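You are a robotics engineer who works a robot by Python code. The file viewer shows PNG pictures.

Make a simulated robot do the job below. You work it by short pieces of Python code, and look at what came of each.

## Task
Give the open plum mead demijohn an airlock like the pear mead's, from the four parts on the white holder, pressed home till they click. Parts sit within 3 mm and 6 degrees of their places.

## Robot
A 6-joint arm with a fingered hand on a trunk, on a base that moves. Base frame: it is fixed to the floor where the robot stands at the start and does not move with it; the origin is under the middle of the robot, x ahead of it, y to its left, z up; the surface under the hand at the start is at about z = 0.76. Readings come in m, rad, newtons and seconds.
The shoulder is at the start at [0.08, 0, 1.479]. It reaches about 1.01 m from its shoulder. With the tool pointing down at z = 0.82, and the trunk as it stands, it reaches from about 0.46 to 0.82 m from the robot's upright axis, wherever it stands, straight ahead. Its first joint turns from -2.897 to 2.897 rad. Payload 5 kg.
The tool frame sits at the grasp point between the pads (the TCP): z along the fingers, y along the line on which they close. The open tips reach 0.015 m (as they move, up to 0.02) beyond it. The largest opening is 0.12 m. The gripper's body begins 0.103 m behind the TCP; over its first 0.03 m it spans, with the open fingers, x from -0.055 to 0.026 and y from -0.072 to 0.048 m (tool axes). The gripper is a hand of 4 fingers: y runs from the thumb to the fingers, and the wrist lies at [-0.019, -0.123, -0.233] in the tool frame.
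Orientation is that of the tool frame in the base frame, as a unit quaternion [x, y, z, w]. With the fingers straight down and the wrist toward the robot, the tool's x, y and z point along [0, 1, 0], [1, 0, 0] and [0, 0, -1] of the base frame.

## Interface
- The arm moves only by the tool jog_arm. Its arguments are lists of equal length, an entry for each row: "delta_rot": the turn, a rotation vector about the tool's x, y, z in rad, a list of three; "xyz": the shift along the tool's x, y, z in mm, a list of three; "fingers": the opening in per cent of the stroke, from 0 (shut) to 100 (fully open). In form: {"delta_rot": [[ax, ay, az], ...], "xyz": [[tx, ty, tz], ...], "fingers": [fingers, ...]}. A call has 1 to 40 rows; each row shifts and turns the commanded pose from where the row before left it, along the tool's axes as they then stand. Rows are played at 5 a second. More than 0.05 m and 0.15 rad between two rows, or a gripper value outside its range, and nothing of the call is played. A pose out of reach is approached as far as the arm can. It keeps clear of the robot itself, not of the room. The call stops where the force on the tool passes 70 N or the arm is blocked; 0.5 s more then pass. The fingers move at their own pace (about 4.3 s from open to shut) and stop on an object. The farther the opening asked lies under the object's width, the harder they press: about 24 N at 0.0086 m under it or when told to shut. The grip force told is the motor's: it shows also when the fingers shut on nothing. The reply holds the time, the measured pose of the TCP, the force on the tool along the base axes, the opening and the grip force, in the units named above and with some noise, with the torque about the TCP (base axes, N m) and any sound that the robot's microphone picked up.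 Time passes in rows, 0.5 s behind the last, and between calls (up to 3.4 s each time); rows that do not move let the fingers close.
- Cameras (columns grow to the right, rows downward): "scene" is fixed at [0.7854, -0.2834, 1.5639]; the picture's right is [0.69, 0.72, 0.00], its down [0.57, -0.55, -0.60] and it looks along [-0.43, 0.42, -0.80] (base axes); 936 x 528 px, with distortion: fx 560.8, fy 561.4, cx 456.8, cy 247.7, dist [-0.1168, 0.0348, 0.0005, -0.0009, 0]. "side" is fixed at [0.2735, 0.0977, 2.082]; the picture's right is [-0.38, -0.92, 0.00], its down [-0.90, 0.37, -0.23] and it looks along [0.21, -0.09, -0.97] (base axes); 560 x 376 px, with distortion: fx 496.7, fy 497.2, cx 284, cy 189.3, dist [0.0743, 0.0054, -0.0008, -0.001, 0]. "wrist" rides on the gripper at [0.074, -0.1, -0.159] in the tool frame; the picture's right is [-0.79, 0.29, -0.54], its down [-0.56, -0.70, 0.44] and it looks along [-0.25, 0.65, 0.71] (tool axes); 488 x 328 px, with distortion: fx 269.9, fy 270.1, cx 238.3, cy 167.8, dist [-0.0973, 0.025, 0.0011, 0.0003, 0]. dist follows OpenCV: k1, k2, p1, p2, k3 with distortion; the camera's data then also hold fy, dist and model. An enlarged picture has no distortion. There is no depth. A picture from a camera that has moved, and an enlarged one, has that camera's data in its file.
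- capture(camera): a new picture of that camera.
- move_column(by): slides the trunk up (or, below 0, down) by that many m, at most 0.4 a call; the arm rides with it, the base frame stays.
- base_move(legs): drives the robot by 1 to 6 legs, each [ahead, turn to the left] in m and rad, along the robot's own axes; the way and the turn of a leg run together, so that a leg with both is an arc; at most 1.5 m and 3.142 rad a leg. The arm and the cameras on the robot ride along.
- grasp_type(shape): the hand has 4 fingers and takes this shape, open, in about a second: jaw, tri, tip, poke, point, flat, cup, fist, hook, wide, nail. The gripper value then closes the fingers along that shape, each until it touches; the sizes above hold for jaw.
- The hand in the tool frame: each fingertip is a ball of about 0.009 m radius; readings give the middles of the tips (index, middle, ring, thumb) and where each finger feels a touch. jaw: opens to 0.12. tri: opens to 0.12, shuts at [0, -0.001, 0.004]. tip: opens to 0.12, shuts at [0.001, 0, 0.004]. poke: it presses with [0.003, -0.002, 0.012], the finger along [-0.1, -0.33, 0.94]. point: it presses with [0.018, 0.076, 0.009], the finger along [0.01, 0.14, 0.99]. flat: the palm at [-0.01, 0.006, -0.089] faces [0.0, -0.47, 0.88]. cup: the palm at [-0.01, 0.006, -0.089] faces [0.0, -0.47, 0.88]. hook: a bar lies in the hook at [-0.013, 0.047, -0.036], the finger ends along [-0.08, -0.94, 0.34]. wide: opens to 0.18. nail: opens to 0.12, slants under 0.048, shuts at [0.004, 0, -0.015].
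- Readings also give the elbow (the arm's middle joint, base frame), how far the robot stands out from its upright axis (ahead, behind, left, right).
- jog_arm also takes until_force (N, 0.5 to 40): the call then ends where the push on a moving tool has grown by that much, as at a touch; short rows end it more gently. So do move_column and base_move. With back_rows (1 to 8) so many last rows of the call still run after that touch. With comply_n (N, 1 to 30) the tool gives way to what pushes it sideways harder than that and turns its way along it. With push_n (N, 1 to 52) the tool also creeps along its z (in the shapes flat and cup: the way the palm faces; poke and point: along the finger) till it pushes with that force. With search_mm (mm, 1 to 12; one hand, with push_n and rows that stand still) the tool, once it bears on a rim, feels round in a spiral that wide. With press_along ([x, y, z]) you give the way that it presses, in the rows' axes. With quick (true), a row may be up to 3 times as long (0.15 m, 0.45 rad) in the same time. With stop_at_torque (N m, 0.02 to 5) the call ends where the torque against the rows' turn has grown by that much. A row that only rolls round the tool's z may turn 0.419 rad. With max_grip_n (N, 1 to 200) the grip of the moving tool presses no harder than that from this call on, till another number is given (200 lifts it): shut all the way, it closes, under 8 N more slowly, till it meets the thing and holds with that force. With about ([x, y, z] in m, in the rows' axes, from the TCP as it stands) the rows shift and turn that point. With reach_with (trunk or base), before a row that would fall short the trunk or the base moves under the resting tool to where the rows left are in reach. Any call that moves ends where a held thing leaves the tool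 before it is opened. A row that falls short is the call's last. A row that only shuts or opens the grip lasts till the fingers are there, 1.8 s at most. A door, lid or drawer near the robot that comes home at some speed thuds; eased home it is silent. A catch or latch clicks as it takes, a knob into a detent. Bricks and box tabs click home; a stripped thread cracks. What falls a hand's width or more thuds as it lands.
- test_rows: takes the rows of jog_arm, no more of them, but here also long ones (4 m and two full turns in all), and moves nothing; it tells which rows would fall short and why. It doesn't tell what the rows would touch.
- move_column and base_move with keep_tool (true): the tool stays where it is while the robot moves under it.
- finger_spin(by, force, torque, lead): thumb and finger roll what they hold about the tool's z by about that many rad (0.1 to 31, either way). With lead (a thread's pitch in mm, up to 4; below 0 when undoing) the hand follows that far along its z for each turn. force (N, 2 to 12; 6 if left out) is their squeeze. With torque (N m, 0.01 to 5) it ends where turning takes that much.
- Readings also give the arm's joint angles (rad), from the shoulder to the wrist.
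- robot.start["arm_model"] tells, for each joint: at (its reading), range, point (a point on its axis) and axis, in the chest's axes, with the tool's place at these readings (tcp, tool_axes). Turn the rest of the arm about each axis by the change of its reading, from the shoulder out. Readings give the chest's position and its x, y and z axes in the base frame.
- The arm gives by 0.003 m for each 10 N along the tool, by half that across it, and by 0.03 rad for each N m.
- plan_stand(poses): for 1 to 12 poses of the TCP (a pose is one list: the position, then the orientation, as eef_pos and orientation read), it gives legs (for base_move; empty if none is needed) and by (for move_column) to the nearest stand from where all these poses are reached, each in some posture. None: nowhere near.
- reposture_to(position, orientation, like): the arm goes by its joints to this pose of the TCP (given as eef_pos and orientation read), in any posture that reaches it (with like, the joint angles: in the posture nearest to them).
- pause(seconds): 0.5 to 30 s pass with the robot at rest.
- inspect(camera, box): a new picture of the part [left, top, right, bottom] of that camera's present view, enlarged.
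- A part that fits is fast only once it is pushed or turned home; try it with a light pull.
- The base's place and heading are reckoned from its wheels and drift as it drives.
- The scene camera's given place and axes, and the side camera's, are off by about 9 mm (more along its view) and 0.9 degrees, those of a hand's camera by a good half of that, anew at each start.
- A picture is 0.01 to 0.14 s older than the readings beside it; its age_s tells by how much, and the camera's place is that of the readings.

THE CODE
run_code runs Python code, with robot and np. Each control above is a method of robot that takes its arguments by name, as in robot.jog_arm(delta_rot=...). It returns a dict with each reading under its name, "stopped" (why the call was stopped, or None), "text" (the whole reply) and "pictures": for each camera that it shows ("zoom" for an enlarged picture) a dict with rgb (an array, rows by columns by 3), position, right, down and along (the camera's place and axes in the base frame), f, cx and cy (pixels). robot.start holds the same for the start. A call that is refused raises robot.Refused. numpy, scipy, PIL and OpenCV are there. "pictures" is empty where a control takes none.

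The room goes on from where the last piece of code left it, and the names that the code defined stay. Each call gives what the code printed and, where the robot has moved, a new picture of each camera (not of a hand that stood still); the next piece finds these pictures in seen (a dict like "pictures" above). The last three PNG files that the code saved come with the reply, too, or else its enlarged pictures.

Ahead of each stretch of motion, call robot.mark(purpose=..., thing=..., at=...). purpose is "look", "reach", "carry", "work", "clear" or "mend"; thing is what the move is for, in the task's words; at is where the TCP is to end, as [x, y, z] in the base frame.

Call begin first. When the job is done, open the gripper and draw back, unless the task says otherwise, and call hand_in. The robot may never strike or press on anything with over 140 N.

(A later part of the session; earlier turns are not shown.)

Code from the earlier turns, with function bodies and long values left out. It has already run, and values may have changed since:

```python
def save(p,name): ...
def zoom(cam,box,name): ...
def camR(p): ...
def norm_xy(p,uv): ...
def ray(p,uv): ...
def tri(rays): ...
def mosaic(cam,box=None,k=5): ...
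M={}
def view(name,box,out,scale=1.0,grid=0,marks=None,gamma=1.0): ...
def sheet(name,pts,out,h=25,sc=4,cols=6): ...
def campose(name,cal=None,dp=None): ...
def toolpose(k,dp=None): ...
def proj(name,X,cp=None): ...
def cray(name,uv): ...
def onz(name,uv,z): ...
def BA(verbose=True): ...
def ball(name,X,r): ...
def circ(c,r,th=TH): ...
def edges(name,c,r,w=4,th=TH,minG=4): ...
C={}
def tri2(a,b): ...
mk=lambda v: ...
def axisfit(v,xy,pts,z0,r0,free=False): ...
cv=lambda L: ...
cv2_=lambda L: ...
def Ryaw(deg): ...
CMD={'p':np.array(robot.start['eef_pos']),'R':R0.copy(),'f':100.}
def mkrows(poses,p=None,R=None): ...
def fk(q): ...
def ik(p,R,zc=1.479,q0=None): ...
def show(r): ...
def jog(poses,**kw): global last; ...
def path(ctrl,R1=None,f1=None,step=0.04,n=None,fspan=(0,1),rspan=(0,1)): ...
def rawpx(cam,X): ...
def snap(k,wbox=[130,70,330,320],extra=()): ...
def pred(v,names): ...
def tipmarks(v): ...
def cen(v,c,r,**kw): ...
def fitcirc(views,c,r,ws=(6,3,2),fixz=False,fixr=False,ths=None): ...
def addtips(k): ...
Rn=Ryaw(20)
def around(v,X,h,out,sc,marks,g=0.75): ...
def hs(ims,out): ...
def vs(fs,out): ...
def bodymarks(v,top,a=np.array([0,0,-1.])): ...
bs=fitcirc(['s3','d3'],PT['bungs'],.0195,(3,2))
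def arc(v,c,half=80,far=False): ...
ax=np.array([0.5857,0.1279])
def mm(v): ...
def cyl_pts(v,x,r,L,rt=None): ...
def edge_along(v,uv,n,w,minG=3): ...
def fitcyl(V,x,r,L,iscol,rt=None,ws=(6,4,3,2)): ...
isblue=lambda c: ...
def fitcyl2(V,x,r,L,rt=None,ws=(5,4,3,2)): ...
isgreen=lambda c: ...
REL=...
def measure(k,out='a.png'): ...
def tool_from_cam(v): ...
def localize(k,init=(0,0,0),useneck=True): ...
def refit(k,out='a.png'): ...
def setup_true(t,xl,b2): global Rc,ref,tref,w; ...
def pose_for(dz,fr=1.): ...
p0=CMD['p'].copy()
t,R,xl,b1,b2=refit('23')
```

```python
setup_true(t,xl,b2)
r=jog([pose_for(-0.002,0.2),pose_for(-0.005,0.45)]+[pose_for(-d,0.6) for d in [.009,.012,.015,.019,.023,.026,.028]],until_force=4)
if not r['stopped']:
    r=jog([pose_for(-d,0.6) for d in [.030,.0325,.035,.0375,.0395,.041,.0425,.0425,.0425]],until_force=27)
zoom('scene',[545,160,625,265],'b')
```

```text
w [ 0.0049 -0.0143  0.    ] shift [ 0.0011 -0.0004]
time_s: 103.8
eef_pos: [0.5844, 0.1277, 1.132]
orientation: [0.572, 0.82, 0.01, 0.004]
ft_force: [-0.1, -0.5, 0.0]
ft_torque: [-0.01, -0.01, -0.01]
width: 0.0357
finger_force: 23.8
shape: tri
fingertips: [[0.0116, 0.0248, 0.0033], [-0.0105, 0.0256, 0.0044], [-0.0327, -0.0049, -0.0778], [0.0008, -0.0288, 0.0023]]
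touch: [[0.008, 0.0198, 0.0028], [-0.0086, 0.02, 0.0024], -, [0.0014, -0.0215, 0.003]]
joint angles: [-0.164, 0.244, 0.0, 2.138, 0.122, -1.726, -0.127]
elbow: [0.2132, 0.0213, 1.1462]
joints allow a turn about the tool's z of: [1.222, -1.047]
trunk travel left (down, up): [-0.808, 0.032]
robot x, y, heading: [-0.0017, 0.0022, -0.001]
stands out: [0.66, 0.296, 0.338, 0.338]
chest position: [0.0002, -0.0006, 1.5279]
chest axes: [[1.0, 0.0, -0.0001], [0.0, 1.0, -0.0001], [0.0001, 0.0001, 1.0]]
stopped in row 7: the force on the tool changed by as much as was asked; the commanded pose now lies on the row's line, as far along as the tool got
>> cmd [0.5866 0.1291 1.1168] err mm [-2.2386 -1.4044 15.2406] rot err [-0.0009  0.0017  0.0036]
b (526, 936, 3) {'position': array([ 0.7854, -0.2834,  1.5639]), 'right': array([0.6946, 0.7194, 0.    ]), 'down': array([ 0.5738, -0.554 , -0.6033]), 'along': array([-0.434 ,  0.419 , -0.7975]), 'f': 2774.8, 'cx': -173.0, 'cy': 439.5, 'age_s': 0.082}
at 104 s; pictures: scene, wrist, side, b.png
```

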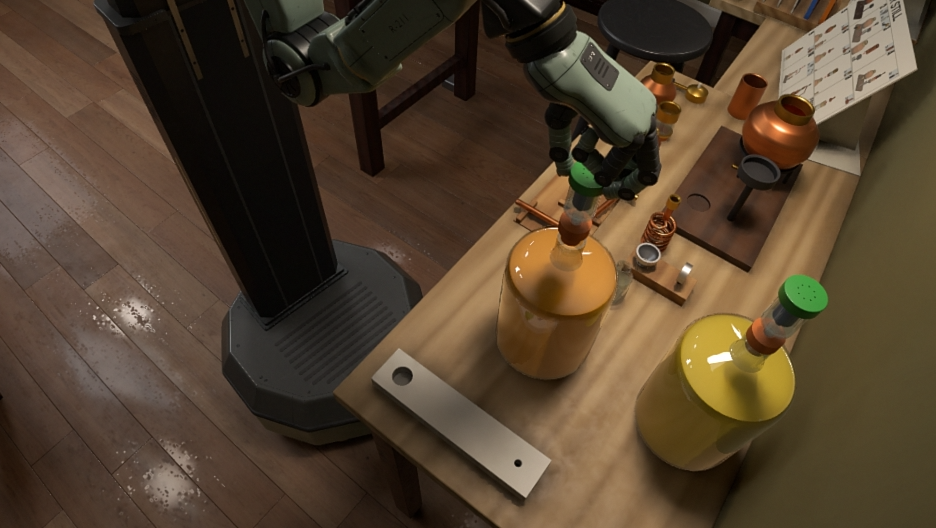

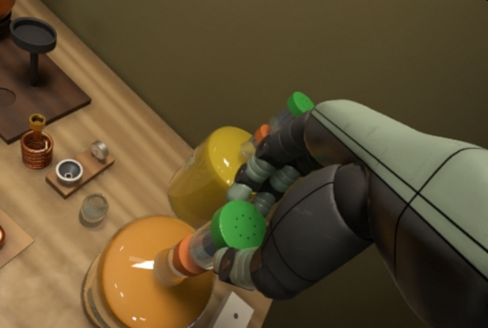

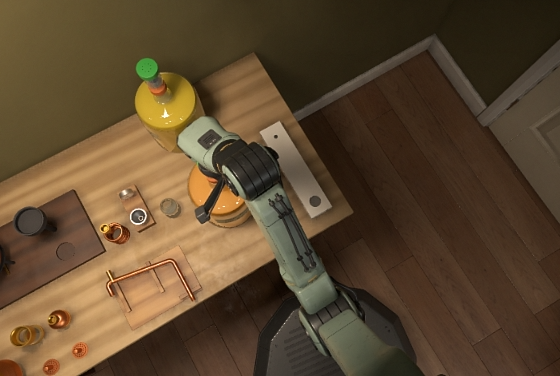

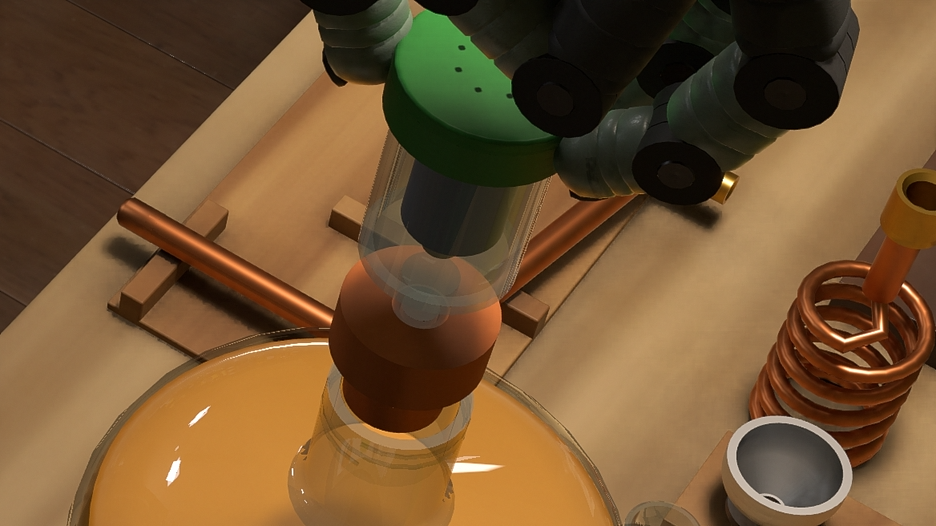

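```python
t_,R_=toolpose('23'); REL['lid']=R_.T@(xl[0][:3]-t_); REL['b1']=R_.T@(b1[0]-t_)
snap('24',extra=[C['neck'][0]-[0,0,0.04]]); localize('24'); t,R,xl,b1,b2=refit('24')
```

```text
dp 24 [ 0.0011 -0.0008 -0.0002 -0.0004  0.0007  0.0005] 0.22344420490278055 86
lid (array([0.5853, 0.1277, 1.1353, 0.026 , 0.0171]), np.float64(0.2717263142230192), 62)
bung top (array([0.5843, 0.1273, 1.0533]), 0.0195, 0.07, 72)
flange bottom (array([0.5842, 0.1273, 1.0374]), 0.0195, 0.065, 69)
bell (array([0.5854, 0.1283, 1.1253, 0.0025, 0.0173]), np.float64(0.2713400759780007), 52)
at 104 s; pictures: a.png
```

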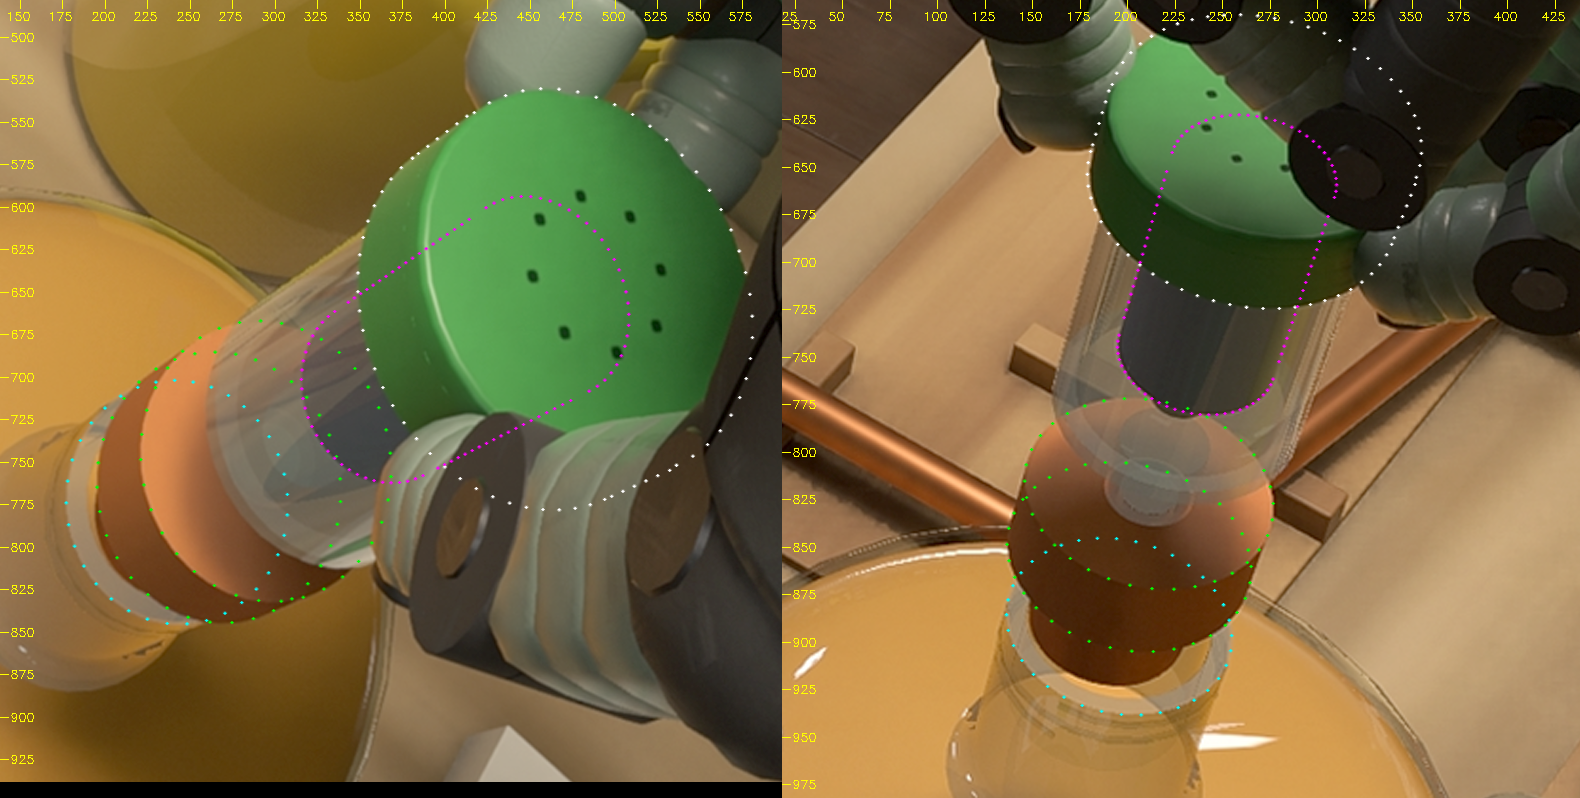

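```python
setup_true(t,xl,b2)
r=jog([pose_for(0.0003,0.5),pose_for(0.0),pose_for(-0.001),pose_for(-0.003),pose_for(-0.006),pose_for(-0.0095),pose_for(-0.0125),pose_for(-0.015)],until_force=4)
if not r['stopped']:
    r=jog([pose_for(-d) for d in [.017,.0195,.022,.0245,.0265,.028,.0295,.0295,.0295]],until_force=27)
zoom('scene',[545,160,625,265],'b')
```

```text
w [ 0.0043 -0.0113  0.    ] shift [0.0015 0.0006]
time_s: 105.8
eef_pos: [0.5844, 0.13, 1.1172]
orientation: [0.571, 0.821, 0.016, 0.01]
ft_force: [-0.4, -0.6, -0.6]
ft_torque: [0.04, 0.01, 0.02]
width: 0.0357
finger_force: 24.3
shape: tri
fingertips: [[0.0116, 0.0248, 0.0033], [-0.0105, 0.0256, 0.0044], [-0.0327, -0.0049, -0.0778], [0.0008, -0.0288, 0.0023]]
touch: [[0.0088, 0.02, 0.0038], [-0.0096, 0.0214, 0.0034], -, [0.0009, -0.0219, 0.0044]]
joint angles: [-0.164, 0.209, 0.0, 2.128, 0.122, -1.662, -0.134]
elbow: [0.2026, 0.0194, 1.1386]
joints allow a turn about the tool's z of: [1.222, -1.047]
trunk travel left (down, up): [-0.808, 0.032]
robot x, y, heading: [-0.0017, 0.0022, -0.001]
stands out: [0.66, 0.296, 0.338, 0.338]
chest position: [0.0002, -0.0006, 1.528]
chest axes: [[1.0, 0.0, -0.0001], [0.0, 1.0, -0.0001], [0.0001, 0.0001, 1.0]]
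>> cmd [0.586  0.1271 1.1168] err mm [-1.5531  2.8937  0.3581] rot err [-0.0023 -0.0038  0.0063]
time_s: 107.8
eef_pos: [0.5854, 0.1301, 1.113]
orientation: [0.571, 0.82, 0.021, 0.011]
ft_force: [-1.1, -0.8, 18.7]
mean force: [-0.09, 0.12, 19.0]
ft_torque: [0.06, 0.02, 0.0]
width: 0.0361
finger_force: 24.0
shape: tri
fingertips: [[0.0116, 0.0248, 0.0033], [-0.0111, 0.0264, 0.003], [-0.0327, -0.0049, -0.0778], [0.0008, -0.0288, 0.0023]]
touch: [[0.0086, 0.0196, 0.0033], [-0.0102, 0.0207, 0.0026], -, [0.0015, -0.022, 0.0021]]
joint angles: [-0.164, 0.197, 0.0, 2.117, 0.124, -1.632, -0.138]
elbow: [0.1957, 0.0164, 1.1384]
joints allow a turn about the tool's z of: [1.222, -1.222]
trunk travel left (down, up): [-0.808, 0.032]
robot x, y, heading: [-0.0017, 0.0022, -0.001]
stands out: [0.66, 0.296, 0.338, 0.338]
chest position: [-0.0032, -0.0008, 1.5276]
chest axes: [[1.0, 0.0, 0.0017], [0.0, 1.0, 0.0004], [-0.0017, -0.0004, 1.0]]
>> cmd [0.586  0.1271 1.1023] err mm [-0.5531  2.9937 10.6581] rot err [ 0.0048 -0.0112  0.0052]
b (526, 936, 3) {'position': array([ 0.7854, -0.2834,  1.5639]), 'right': array([0.6946, 0.7194, 0.    ]), 'down': array([ 0.5738, -0.554 , -0.6033]), 'along': array([-0.434 ,  0.419 , -0.7975]), 'f': 2774.8, 'cx': -173.0, 'cy': 439.5, 'age_s': 0.083}
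at 108 s; pictures: scene, wrist, side, b.png
```

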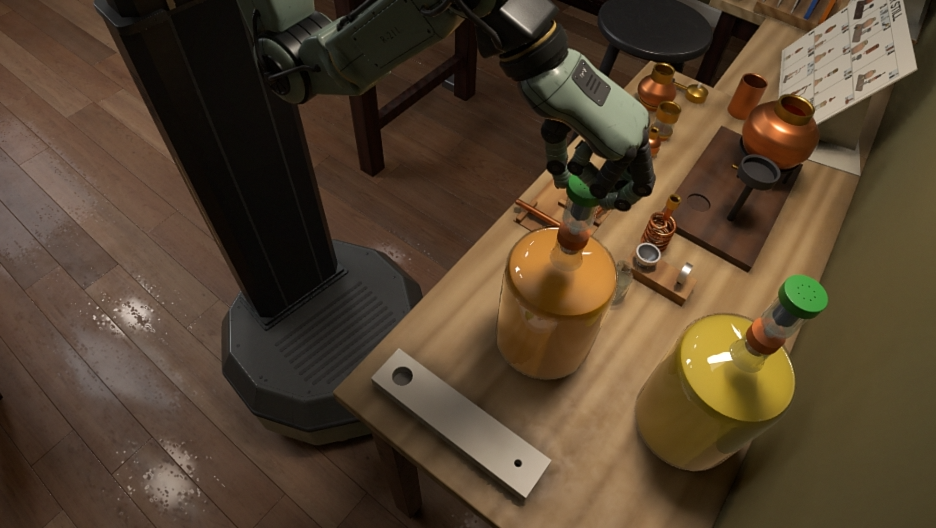

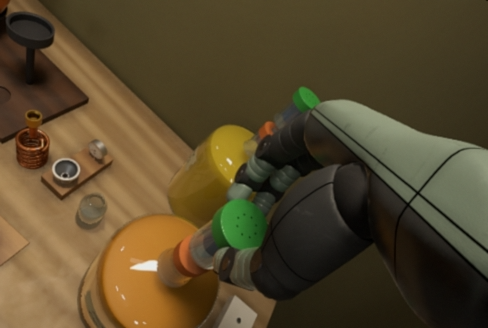

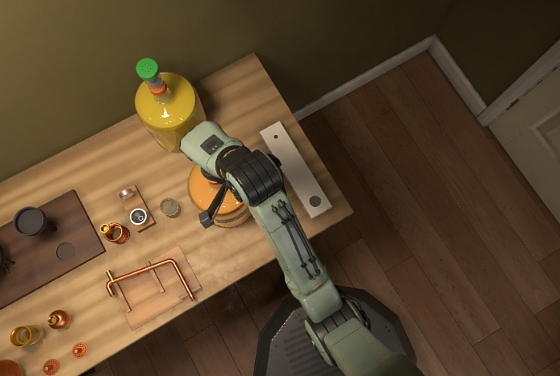

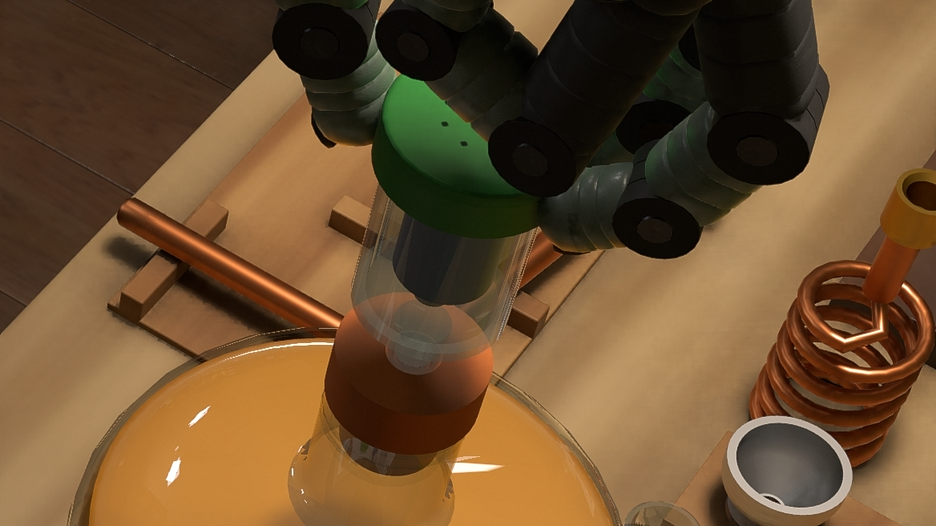

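```python
r=jog([pose_for(-d) for d in [.032,.0345]])
snap('25',extra=[C['neck'][0]-[0,0,0.04]])
def bungoff(v):
    c=fitcirc([v],bs[0],.0195,(6,3,2),fixz=True,fixr=True,ths={v:arc(v,bs[0],100)})
    c2=fitcirc([v],bs[0]-[0,0,.016],.0195,(6,3,2),fixz=True,fixr=True,ths={v:arc(v,bs[0],80)})
    print(v,(c[0][:2]-ax)*1000,c[2:],(c2[0][:2]-ax)*1000,c2[2:])
bungoff('s25'); t,R=toolpose('25')
hs([around('w25',t-[0,0,.025],230,None,1.7,None),around('s25',t-[0,0,.045],210,None,1.9,None)],'a.png')
```

```text
time_s: 108.6
eef_pos: [0.5843, 0.1304, 1.1116]
orientation: [0.571, 0.82, 0.021, 0.014]
ft_force: [0.1, -0.7, 22.1]
ft_torque: [0.02, -0.03, 0.04]
width: 0.0364
finger_force: 23.8
shape: tri
fingertips: [[0.0116, 0.0248, 0.0033], [-0.0111, 0.0264, 0.003], [-0.0327, -0.0049, -0.0778], [0.0008, -0.0288, 0.0023]]
touch: [[0.0083, 0.0198, 0.0038], [-0.0085, 0.0206, 0.0031], -, [-0.0001, -0.0216, 0.0024]]
joint angles: [-0.164, 0.194, 0.0, 2.114, 0.124, -1.621, -0.14]
elbow: [0.1946, 0.0182, 1.1376]
joints allow a turn about the tool's z of: [1.396, -1.222]
trunk travel left (down, up): [-0.808, 0.032]
robot x, y, heading: [-0.0017, 0.0022, -0.001]
stands out: [0.66, 0.296, 0.338, 0.338]
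chest position: [-0.0037, -0.001, 1.5276]
chest axes: [[1.0, 0.0, 0.002], [0.0, 1.0, 0.0005], [-0.002, -0.0005, 1.0]]
>> cmd [0.586  0.1271 1.0973] err mm [-1.6531  3.2937 14.2581] rot err [ 0.0013 -0.0161  0.0051]
s25 [ 0.5158 -0.1232] (0.006, 28) [ 0.5026 -0.0809] (0.005, 40)
at 109 s; pictures: scene, wrist, side, a.png
```

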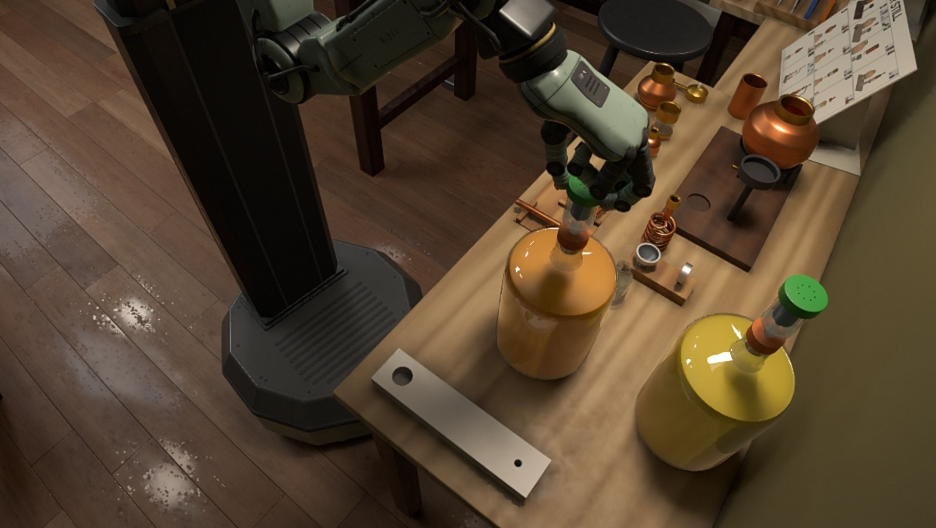

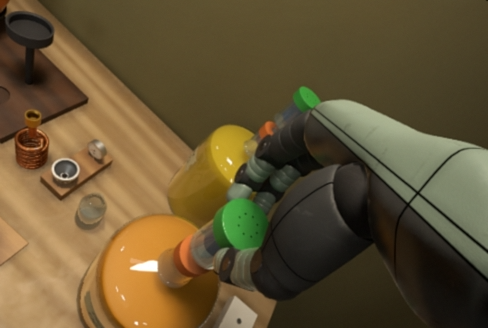

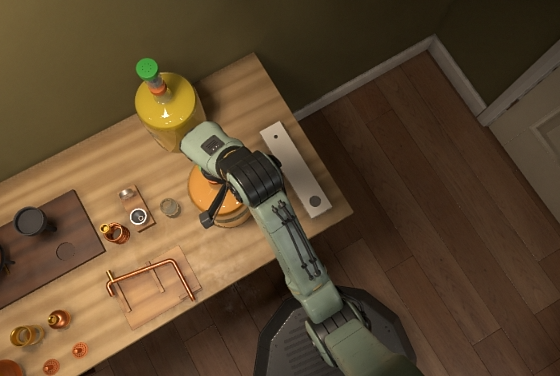

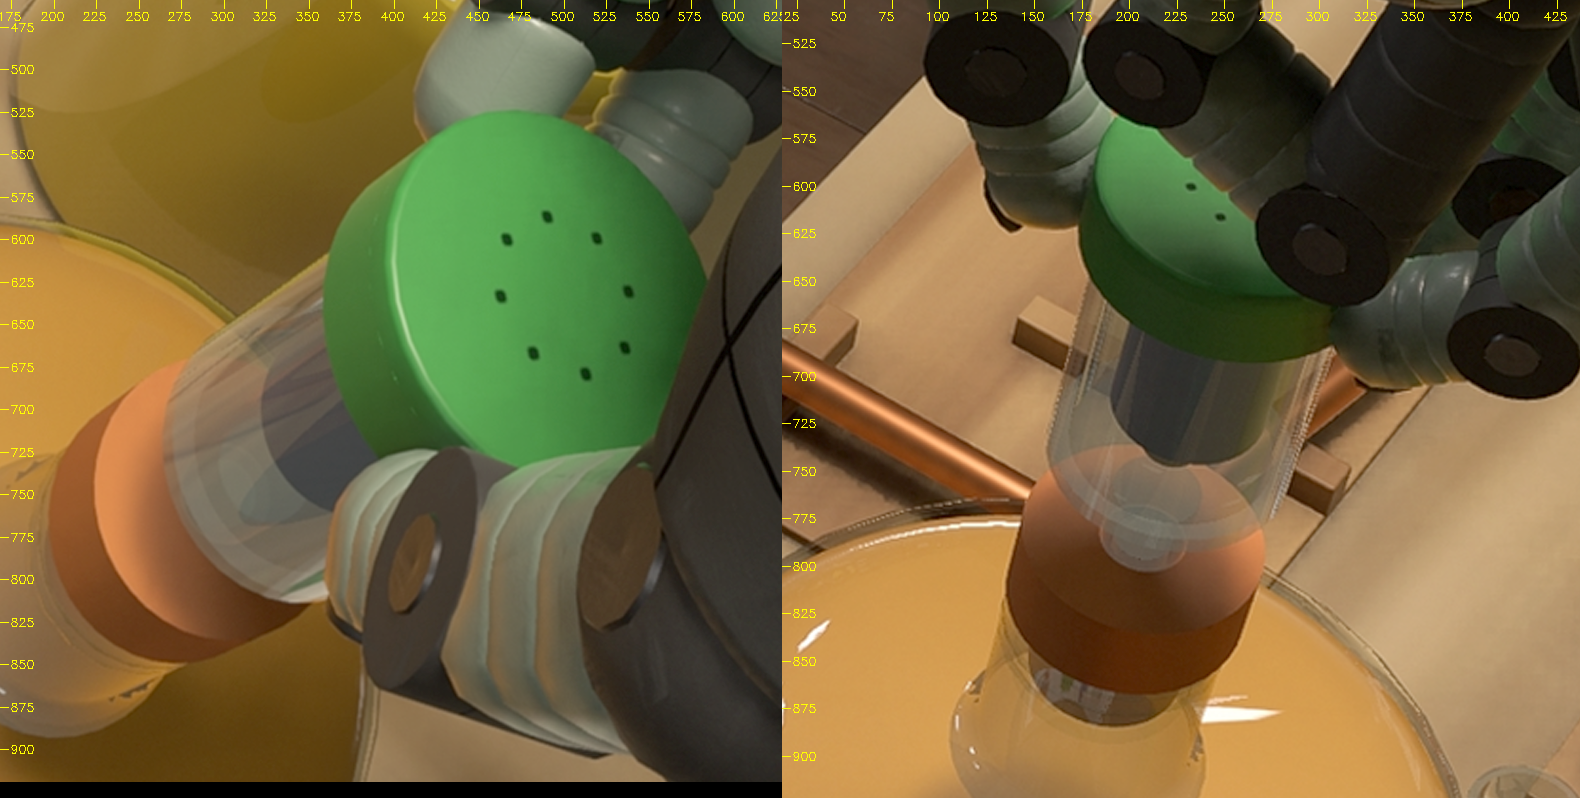

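```python
p0=CMD['p'].copy(); Rc=CMD['R'].copy()
robot.mark(purpose='mend',thing='grip the clear airlock body to press the bung home in the plum mead demijohn neck',at=[0.586,0.1283,1.089])
pp=[(np.r_[p0[:2],z],Rc,20) for z in [1.102,1.107,1.1105,1.112]]
pp+=[(np.r_[p0[:2],1.112],Rc,45)]
r=jog(pp)
p1=np.array([0.586,0.1283,1.089])-[-0.0010,0.0022,0.0003]
r=jog(path([p1],Rn,45,n=5))
snap('26',extra=[C['neck'][0]-[0,0,0.04]]); bungoff('s26'); t,R=toolpose('26')
xl=fitcyl(['w26'],np.r_[0.5862,0.128,1.1182,0,0],.0224,.0138,isgreen,rt=.0222,ws=(10,6,4,3,2)); print(xl,R.T@(xl[0][:3]-t))
bw=fitcirc(['w26'],bs[0],.0195,(7,3,2),fixz=True,fixr=True,ths={'w26':arc('w26',bs[0],100)}); print(bw,R.T@(bw[0]-t))
def mm(v): return [(cyl_pts(v,np.r_[0.5862,0.128,1.1182,0,0],.0224,.0138,.0222)[0],(255,255,255))]+tipmarks(v)
hs([around('w26',t-[0,0,.005],260,None,1.5,mm('w26')),around('s26',t-[0,0,.015],210,None,1.9,mm('s26'))],'a.png')
```

```text
time_s: 110.7
eef_pos: [0.5862, 0.1283, 1.1122]
orientation: [0.572, 0.82, 0.016, 0.009]
ft_force: [-0.3, -0.2, -0.5]
ft_torque: [0.0, -0.01, -0.05]
width: 0.0551
finger_force: 0.0
shape: tri
fingertips: [[0.0111, 0.036, 0.0033], [-0.0109, 0.036, 0.0039], [-0.033, -0.0086, -0.0675], [-0.0003, -0.0379, 0.0029]]
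joint angles: [-0.164, 0.202, 0.0, 2.119, 0.122, -1.646, -0.136]
elbow: [0.1983, 0.0201, 1.136]
joints allow a turn about the tool's z of: [1.222, -1.222]
trunk travel left (down, up): [-0.808, 0.032]
robot x, y, heading: [-0.0017, 0.0022, -0.001]
stands out: [0.667, 0.296, 0.338, 0.338]
chest position: [-0.0009, -0.0001, 1.5287]
chest axes: [[1.0, 0.0, 0.0], [0.0, 1.0, 0.0], [0.0, 0.0, 1.0]]
>> cmd [0.586  0.1271 1.112 ] err mm [0.2469 1.1937 0.2   ] rot err [-0.0011 -0.0021  0.0035]
time_s: 112.2
eef_pos: [0.5875, 0.1283, 1.0881]
orientation: [0.571, 0.821, 0.0, 0.001]
ft_force: [0.0, 0.3, 1.0]
ft_torque: [-0.02, -0.01, 0.0]
width: 0.0551
finger_force: 0.1
shape: tri
fingertips: [[0.0111, 0.036, 0.0033], [-0.0109, 0.036, 0.0039], [-0.033, -0.0081, -0.0646], [-0.0003, -0.0379, 0.0029]]
joint angles: [-0.169, 0.19, 0.0, 2.066, 0.11, -1.616, -0.143]
elbow: [0.1948, 0.0198, 1.1345]
joints allow a turn about the tool's z of: [1.396, -1.222]
trunk travel left (down, up): [-0.808, 0.032]
robot x, y, heading: [-0.0017, 0.0022, -0.001]
stands out: [0.668, 0.296, 0.338, 0.338]
chest position: [-0.001, -0.0001, 1.5287]
chest axes: [[1.0, 0.0, 0.0], [0.0, 1.0, 0.0], [0.0, 0.0, 1.0]]
>> cmd [0.587  0.1261 1.0887] err mm [ 0.5  2.2 -0.6] rot err [-0.0011 -0.0016  0.0063]
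s26 [-0.1511 -0.1907] (0.008, 31) [-0.1656 -0.1582] (0.003, 40)
(array([ 0.5861,  0.1282,  1.1162, -0.0009, -0.0104]), np.float64(0.15783380454195933), 42) [ 0.0004 -0.0013 -0.0281]
(array([0.5847, 0.1284, 1.0364]), 0.0195, 0.046, 34) [ 0.0012 -0.0026  0.0517]
at 112 s; pictures: scene, wrist, side, a.png
```

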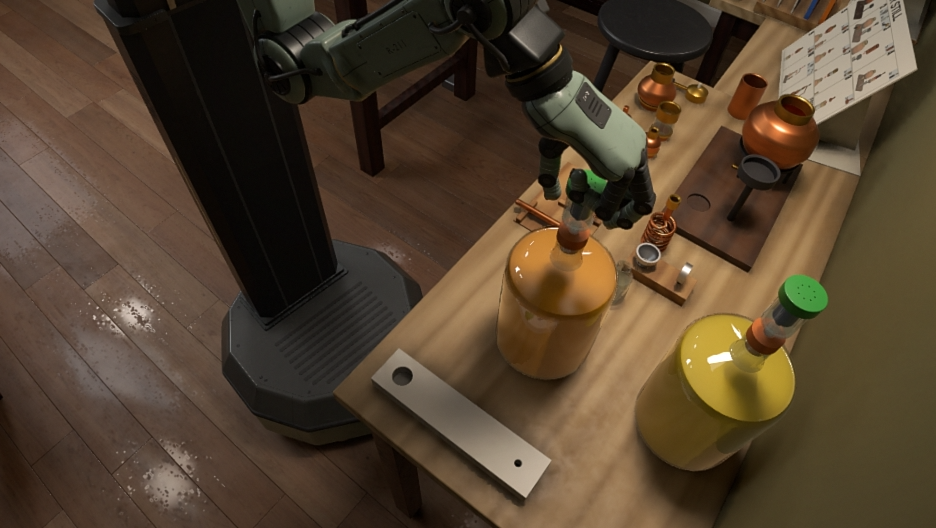

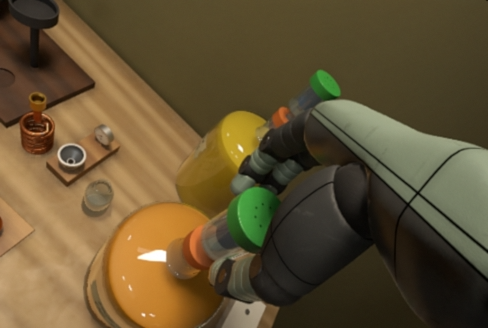

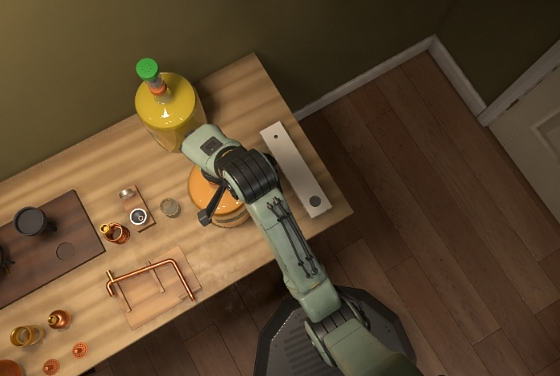

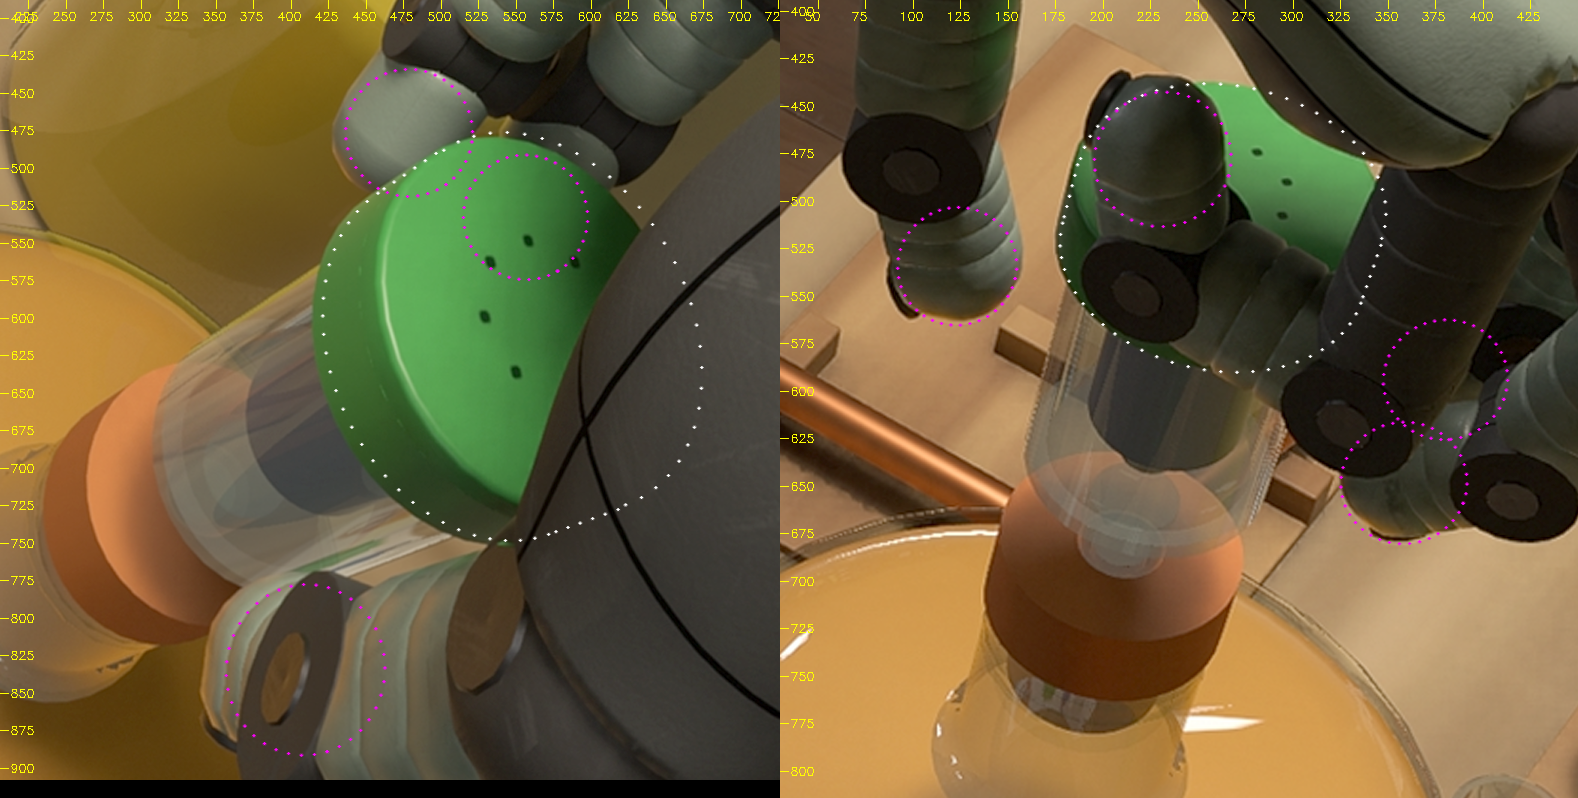

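```python
p0=CMD['p'].copy()+[-0.0013,0.0003,0]
r=jog([(p0,Rn,40),(p0,Rn,15)])
M['s27']=mosaic('scene',[520,190,640,280],4); bungoff('s27')
if np.hypot(*r['ft_force'][:2])<3 and r['touch'][2] is None:
    r=jog([(p0+[0,0,-z],Rn,15) for z in [.002,.0045,.007,.009,.011,.0125]],until_force=27)
    M['s28']=mosaic('scene',[520,190,640,280],4); bungoff('s28')
zoom('scene',[545,160,625,265],'b');zoom('wrist',[150,150,310,290],'a')
```

```text
time_s: 113.9
eef_pos: [0.5854, 0.1299, 1.0878]
orientation: [0.571, 0.821, 0.0, 0.001]
ft_force: [0.4, 0.6, -0.4]
ft_torque: [-0.01, 0.01, -0.03]
width: 0.03
finger_force: 16.5
shape: tri
fingertips: [[0.0124, 0.0219, 0.0046], [-0.012, 0.0239, 0.0042], [-0.0332, -0.0077, -0.0716], [0.0016, -0.0255, 0.002]]
touch: [[0.0082, 0.0168, 0.0045], [-0.0074, 0.0184, 0.0041], -, [0.0013, -0.0169, 0.0024]]
joint angles: [-0.171, 0.188, 0.0, 2.068, 0.11, -1.616, -0.143]
elbow: [0.1913, 0.0187, 1.1366]
joints allow a turn about the tool's z of: [1.396, -1.222]
trunk travel left (down, up): [-0.808, 0.032]
robot x, y, heading: [-0.0017, 0.0022, -0.001]
stands out: [0.659, 0.296, 0.338, 0.338]
chest position: [-0.001, -0.0001, 1.5286]
chest axes: [[1.0, 0.0, 0.0], [0.0, 1.0, 0.0], [0.0, 0.0, 1.0]]
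>> cmd [0.5857 0.1264 1.0887] err mm [-0.3  3.5 -0.9] rot err [-0.0011 -0.0016  0.0063]
s27 [-0.061  0.717] (0.073, 27) [-0.2231  0.6436] (0.079, 40)
time_s: 115.3
eef_pos: [0.585, 0.1281, 1.0861]
orientation: [0.571, 0.821, 0.005, 0.005]
ft_force: [-3.3, 1.3, 19.4]
ft_torque: [0.02, 0.04, 0.02]
width: 0.03
finger_force: 23.7
shape: tri
fingertips: [[0.0112, 0.0214, 0.0045], [-0.0119, 0.0227, 0.0041], [-0.0327, -0.0055, -0.0782], [-0.0001, -0.0251, 0.0034]]
touch: [[0.0075, 0.0158, 0.0045], [-0.009, 0.0171, 0.0043], -, [0.0009, -0.0177, 0.0031]]
joint angles: [-0.168, 0.182, 0.0, 2.063, 0.113, -1.593, -0.147]
elbow: [0.1879, 0.0215, 1.1362]
joints allow a turn about the tool's z of: [1.396, -1.222]
trunk travel left (down, up): [-0.808, 0.032]
robot x, y, heading: [-0.0017, 0.0022, -0.001]
stands out: [0.658, 0.296, 0.338, 0.338]
chest position: [-0.0019, -0.0002, 1.5275]
chest axes: [[1.0, 0.0, 0.0018], [0.0, 1.0, 0.0004], [-0.0018, -0.0004, 1.0]]
heard: snap
>> cmd [0.5857 0.1264 1.0762] err mm [-0.7  1.7  9.9] rot err [ 0.0025 -0.0139  0.0063]
s28 [-0.024   0.0521] (0.006, 27) [-0.0036  0.072 ] (0.001, 40)
b (526, 936, 3) {'position': array([ 0.7854, -0.2834,  1.5639]), 'right': array([0.6946, 0.7194, 0.    ]), 'down': array([ 0.5738, -0.554 , -0.6033]), 'along': array([-0.434 ,  0.419 , -0.7975]), 'f': 2774.8, 'cx': -173.0, 'cy': 439.5, 'age_s': 0.091}
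a (327, 488, 3) {'position': array([0.4615, 0.1619, 1.2439]), 'right': array([ 0.5379, -0.6408,  0.5479]), 'down': array([-0.4549, -0.7677, -0.4514]), 'along': array([ 0.7097, -0.0064, -0.7044]), 'f': 615.4, 'cx': 263.7, 'cy': 41.0, 'age_s': 0.032}
at 115 s; pictures: scene, wrist, side, b.png, a.png
```

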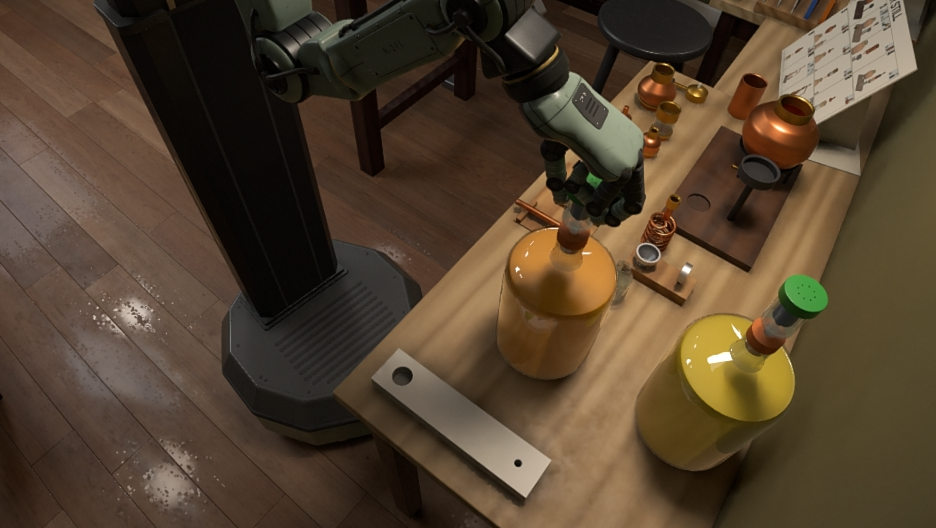

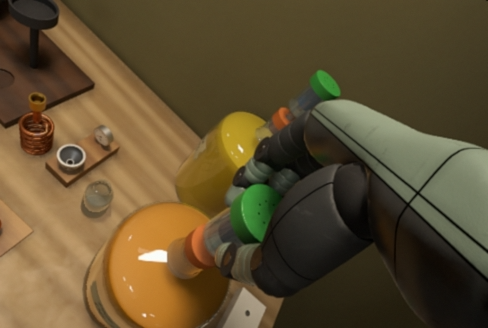

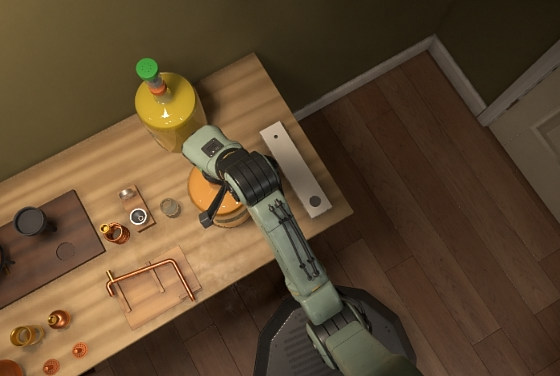

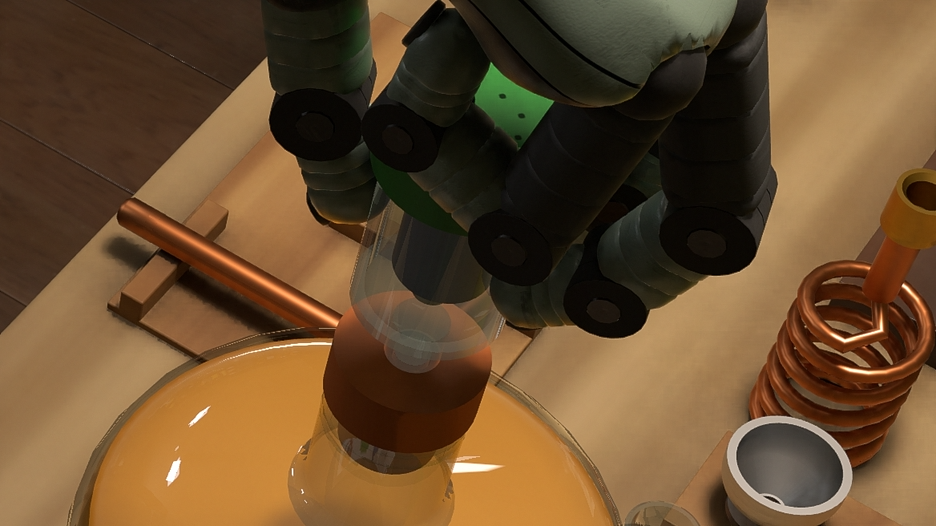

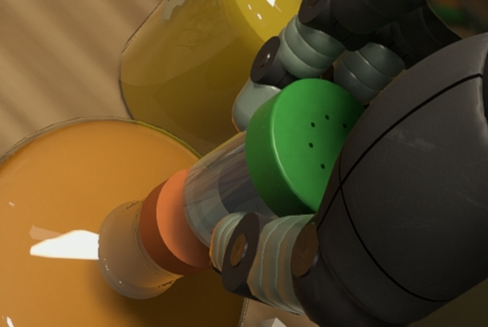

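```python
p0=CMD['p'].copy(); d=np.array([-0.0012,0.0005,0.005])
robot.mark(purpose='work',thing='ease off the press on the airlock and check that it holds',at=[0.585,0.1283,1.0875])
r=jog([(p0+d*f,Rn,15) for f in [.4,.8,1,1,1,1]])
F=np.array(r['mean force'])
if 'heard' not in r['text']:
    p0=CMD['p'].copy(); d=np.r_[np.clip(F[:2]/1.6,-1.2,1.2),np.clip((F[2]-4)/2,0,4)]*0.001; print(d)
    r=jog([(p0+d*f,Rn,15) for f in [.4,.8,1,1,1,1]])
```

```text
time_s: 116.6
eef_pos: [0.5845, 0.1285, 1.0866]
orientation: [0.572, 0.82, 0.005, 0.004]
ft_force: [0.4, -1.6, 11.2]
mean force: [0.22, -1.47, 11.71]
ft_torque: [0.01, -0.01, 0.03]
width: 0.0294
finger_force: 23.9
shape: tri
fingertips: [[0.0112, 0.0214, 0.0045], [-0.0119, 0.0227, 0.0041], [-0.0327, -0.0055, -0.0782], [-0.0001, -0.0251, 0.0034]]
touch: [[0.0078, 0.0162, 0.0044], [-0.0083, 0.0173, 0.0034], -, [0.0003, -0.0186, 0.0037]]
joint angles: [-0.171, 0.18, 0.0, 2.068, 0.11, -1.6, -0.143]
elbow: [0.1879, 0.0215, 1.1362]
joints allow a turn about the tool's z of: [1.396, -1.222]
trunk travel left (down, up): [-0.808, 0.032]
robot x, y, heading: [-0.0017, 0.0022, -0.001]
stands out: [0.658, 0.296, 0.338, 0.338]
chest position: [-0.001, -0.0005, 1.5282]
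chest axes: [[1.0, -0.0001, 0.0009], [0.0001, 1.0, 0.0004], [-0.0009, -0.0004, 1.0]]
>> cmd [0.5845 0.1269 1.0812] err mm [0.  1.6 5.4] rot err [ 0.0036 -0.0123  0.0036]
[ 0.0001 -0.0009  0.0039]
time_s: 117.9
eef_pos: [0.5852, 0.1283, 1.0866]
orientation: [0.571, 0.821, 0.003, 0.003]
ft_force: [-0.5, -1.1, 3.7]
mean force: [0.27, -0.34, 4.04]
ft_torque: [0.07, -0.03, -0.01]
width: 0.0294
finger_force: 24.0
shape: tri
fingertips: [[0.0112, 0.0214, 0.0045], [-0.0119, 0.0227, 0.0041], [-0.0327, -0.0055, -0.0782], [-0.0001, -0.0251, 0.0034]]
touch: [[0.0082, 0.016, 0.004], [-0.0088, 0.0172, 0.0046], -, [0.0003, -0.0174, 0.0033]]
joint angles: [-0.169, 0.183, 0.0, 2.068, 0.11, -1.607, -0.143]
elbow: [0.1945, 0.0204, 1.1343]
joints allow a turn about the tool's z of: [1.396, -1.222]
trunk travel left (down, up): [-0.808, 0.032]
robot x, y, heading: [-0.0017, 0.0022, -0.001]
stands out: [0.658, 0.296, 0.338, 0.338]
chest position: [-0.0014, -0.0002, 1.5291]
chest axes: [[1.0, 0.0, 0.0003], [0.0, 1.0, 0.0001], [-0.0003, -0.0001, 1.0]]
>> cmd [0.5846 0.126  1.0851] err mm [0.5625 2.3188 1.545 ] rot err [ 0.0015 -0.0084  0.0063]
at 118 s; pictures: scene, wrist, side
```

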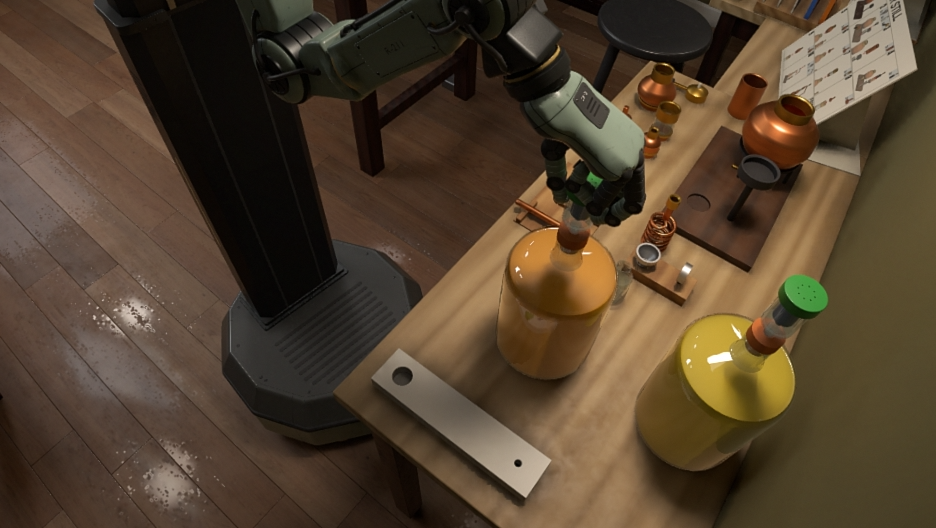

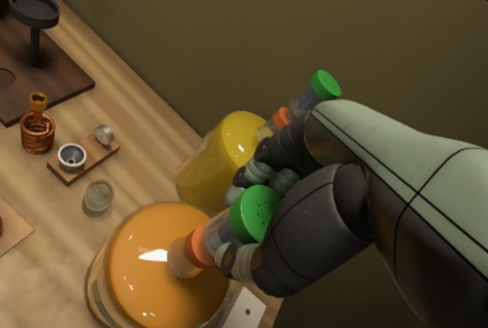

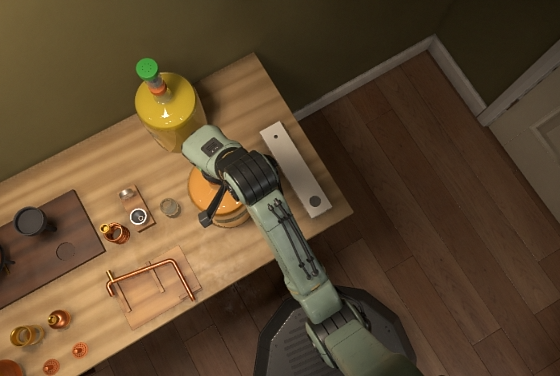

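```python
for i in range(3):
    F=np.array(r['mean force'])
    if F[2]<-1.1 or 'heard' in r['text']: break
    lat=np.hypot(*F[:2])
    dz=np.clip((F[2]+1.5)/2.1,0,2.4) if lat<0.9 else np.clip((F[2]-0.5)/2.1,0,2.4)
    p0=CMD['p'].copy(); d=np.r_[np.clip(F[:2]/2.2,-0.8,0.8),dz]*0.001; print(d)
    r=jog([(p0+d*f,Rn,15) for f in [.45,.85,1,1,1]])
M['s29']=mosaic('scene',[520,190,640,280],4); bungoff('s29')
zoom('scene',[545,160,625,265],'b')
```

```text
[ 0.0001 -0.0002  0.0024]
time_s: 119.0
eef_pos: [0.585, 0.128, 1.087]
orientation: [0.571, 0.821, 0.001, 0.003]
ft_force: [1.3, 1.6, -0.1]
mean force: [1.49, 1.3, -0.08]
ft_torque: [0.04, -0.12, 0.02]
width: 0.0286
finger_force: 24.6
shape: tri
fingertips: [[0.0106, 0.0216, 0.0039], [-0.0119, 0.0227, 0.0041], [-0.0327, -0.0055, -0.0782], [-0.0001, -0.0251, 0.0034]]
touch: [[0.007, 0.0159, 0.0038], [-0.0093, 0.0165, 0.0043], -, [-0.0007, -0.0179, 0.0025]]
joint angles: [-0.168, 0.183, 0.0, 2.072, 0.112, -1.611, -0.145]
elbow: [0.1945, 0.0204, 1.1343]
joints allow a turn about the tool's z of: [1.396, -1.222]
trunk travel left (down, up): [-0.808, 0.032]
robot x, y, heading: [-0.0017, 0.0022, -0.001]
stands out: [0.658, 0.296, 0.338, 0.338]
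chest position: [0.0005, -0.0, 1.5274]
chest axes: [[1.0, 0.0001, -0.0002], [-0.0001, 1.0, -0.0002], [0.0002, 0.0002, 1.0]]
>> cmd [0.5848 0.1258 1.0875] err mm [ 0.2398  2.1733 -0.455 ] rot err [-0.0018 -0.0061  0.0063]
[0.0007 0.0006 0.    ]
time_s: 120.1
eef_pos: [0.5851, 0.1281, 1.087]
orientation: [0.571, 0.821, 0.001, 0.003]
ft_force: [0.9, 0.6, 0.1]
mean force: [0.3, 0.64, 0.44]
ft_torque: [0.04, -0.09, 0.03]
width: 0.0286
finger_force: 23.5
shape: tri
fingertips: [[0.0109, 0.021, 0.0044], [-0.0119, 0.0227, 0.0041], [-0.0327, -0.0055, -0.0782], [-0.0001, -0.0251, 0.0034]]
touch: [[0.0079, 0.0152, 0.0041], [-0.0088, 0.0167, 0.0037], -, [0.0004, -0.0183, 0.0023]]
joint angles: [-0.169, 0.185, 0.0, 2.07, 0.112, -1.611, -0.143]
elbow: [0.1945, 0.0204, 1.1343]
joints allow a turn about the tool's z of: [1.396, -1.222]
trunk travel left (down, up): [-0.808, 0.032]
robot x, y, heading: [-0.0017, 0.0022, -0.001]
stands out: [0.658, 0.296, 0.338, 0.338]
chest position: [0.0003, -0.0002, 1.5275]
chest axes: [[1.0, 0.0, -0.0001], [0.0, 1.0, -0.0001], [0.0001, 0.0001, 1.0]]
>> cmd [0.5854 0.1264 1.0875] err mm [-0.3375  1.6824 -0.455 ] rot err [-0.0018 -0.0061  0.0063]
[0.0001 0.0003 0.0009]
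time_s: 121.2
eef_pos: [0.5852, 0.1282, 1.087]
orientation: [0.571, 0.821, 0.001, 0.003]
ft_force: [0.2, 0.5, 1.4]
mean force: [0.28, -0.05, 0.12]
ft_torque: [0.02, -0.08, 0.0]
width: 0.0286
finger_force: 24.0
shape: tri
fingertips: [[0.0109, 0.021, 0.0044], [-0.0119, 0.0227, 0.0041], [-0.0327, -0.0055, -0.0782], [-0.0001, -0.0251, 0.0034]]
touch: [[0.0079, 0.0153, 0.004], [-0.0086, 0.017, 0.0044], -, [0.0001, -0.0187, 0.0029]]
joint angles: [-0.169, 0.185, 0.0, 2.07, 0.11, -1.611, -0.143]
elbow: [0.1945, 0.0204, 1.1343]
joints allow a turn about the tool's z of: [1.396, -1.222]
trunk travel left (down, up): [-0.808, 0.032]
robot x, y, heading: [-0.0017, 0.0022, -0.001]
stands out: [0.658, 0.296, 0.338, 0.338]
chest position: [0.0003, -0.0003, 1.5275]
chest axes: [[1.0, 0.0, 0.0], [0.0, 1.0, 0.0], [0.0, 0.0, 1.0]]
>> cmd [0.5856 0.1267 1.0884] err mm [-0.3739  1.4915 -1.3788] rot err [-0.0018 -0.0061  0.0063]
s29 [-0.026   0.0604] (0.008, 28) [-0.0213  0.0809] (0.006, 40)
b (526, 936, 3) {'position': array([ 0.7854, -0.2834,  1.5639]), 'right': array([0.6946, 0.7194, 0.    ]), 'down': array([ 0.5738, -0.554 , -0.6033]), 'along': array([-0.434 ,  0.419 , -0.7975]), 'f': 2774.8, 'cx': -173.0, 'cy': 439.5, 'age_s': 0.069}
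at 121 s; pictures: scene, wrist, side, b.png
```

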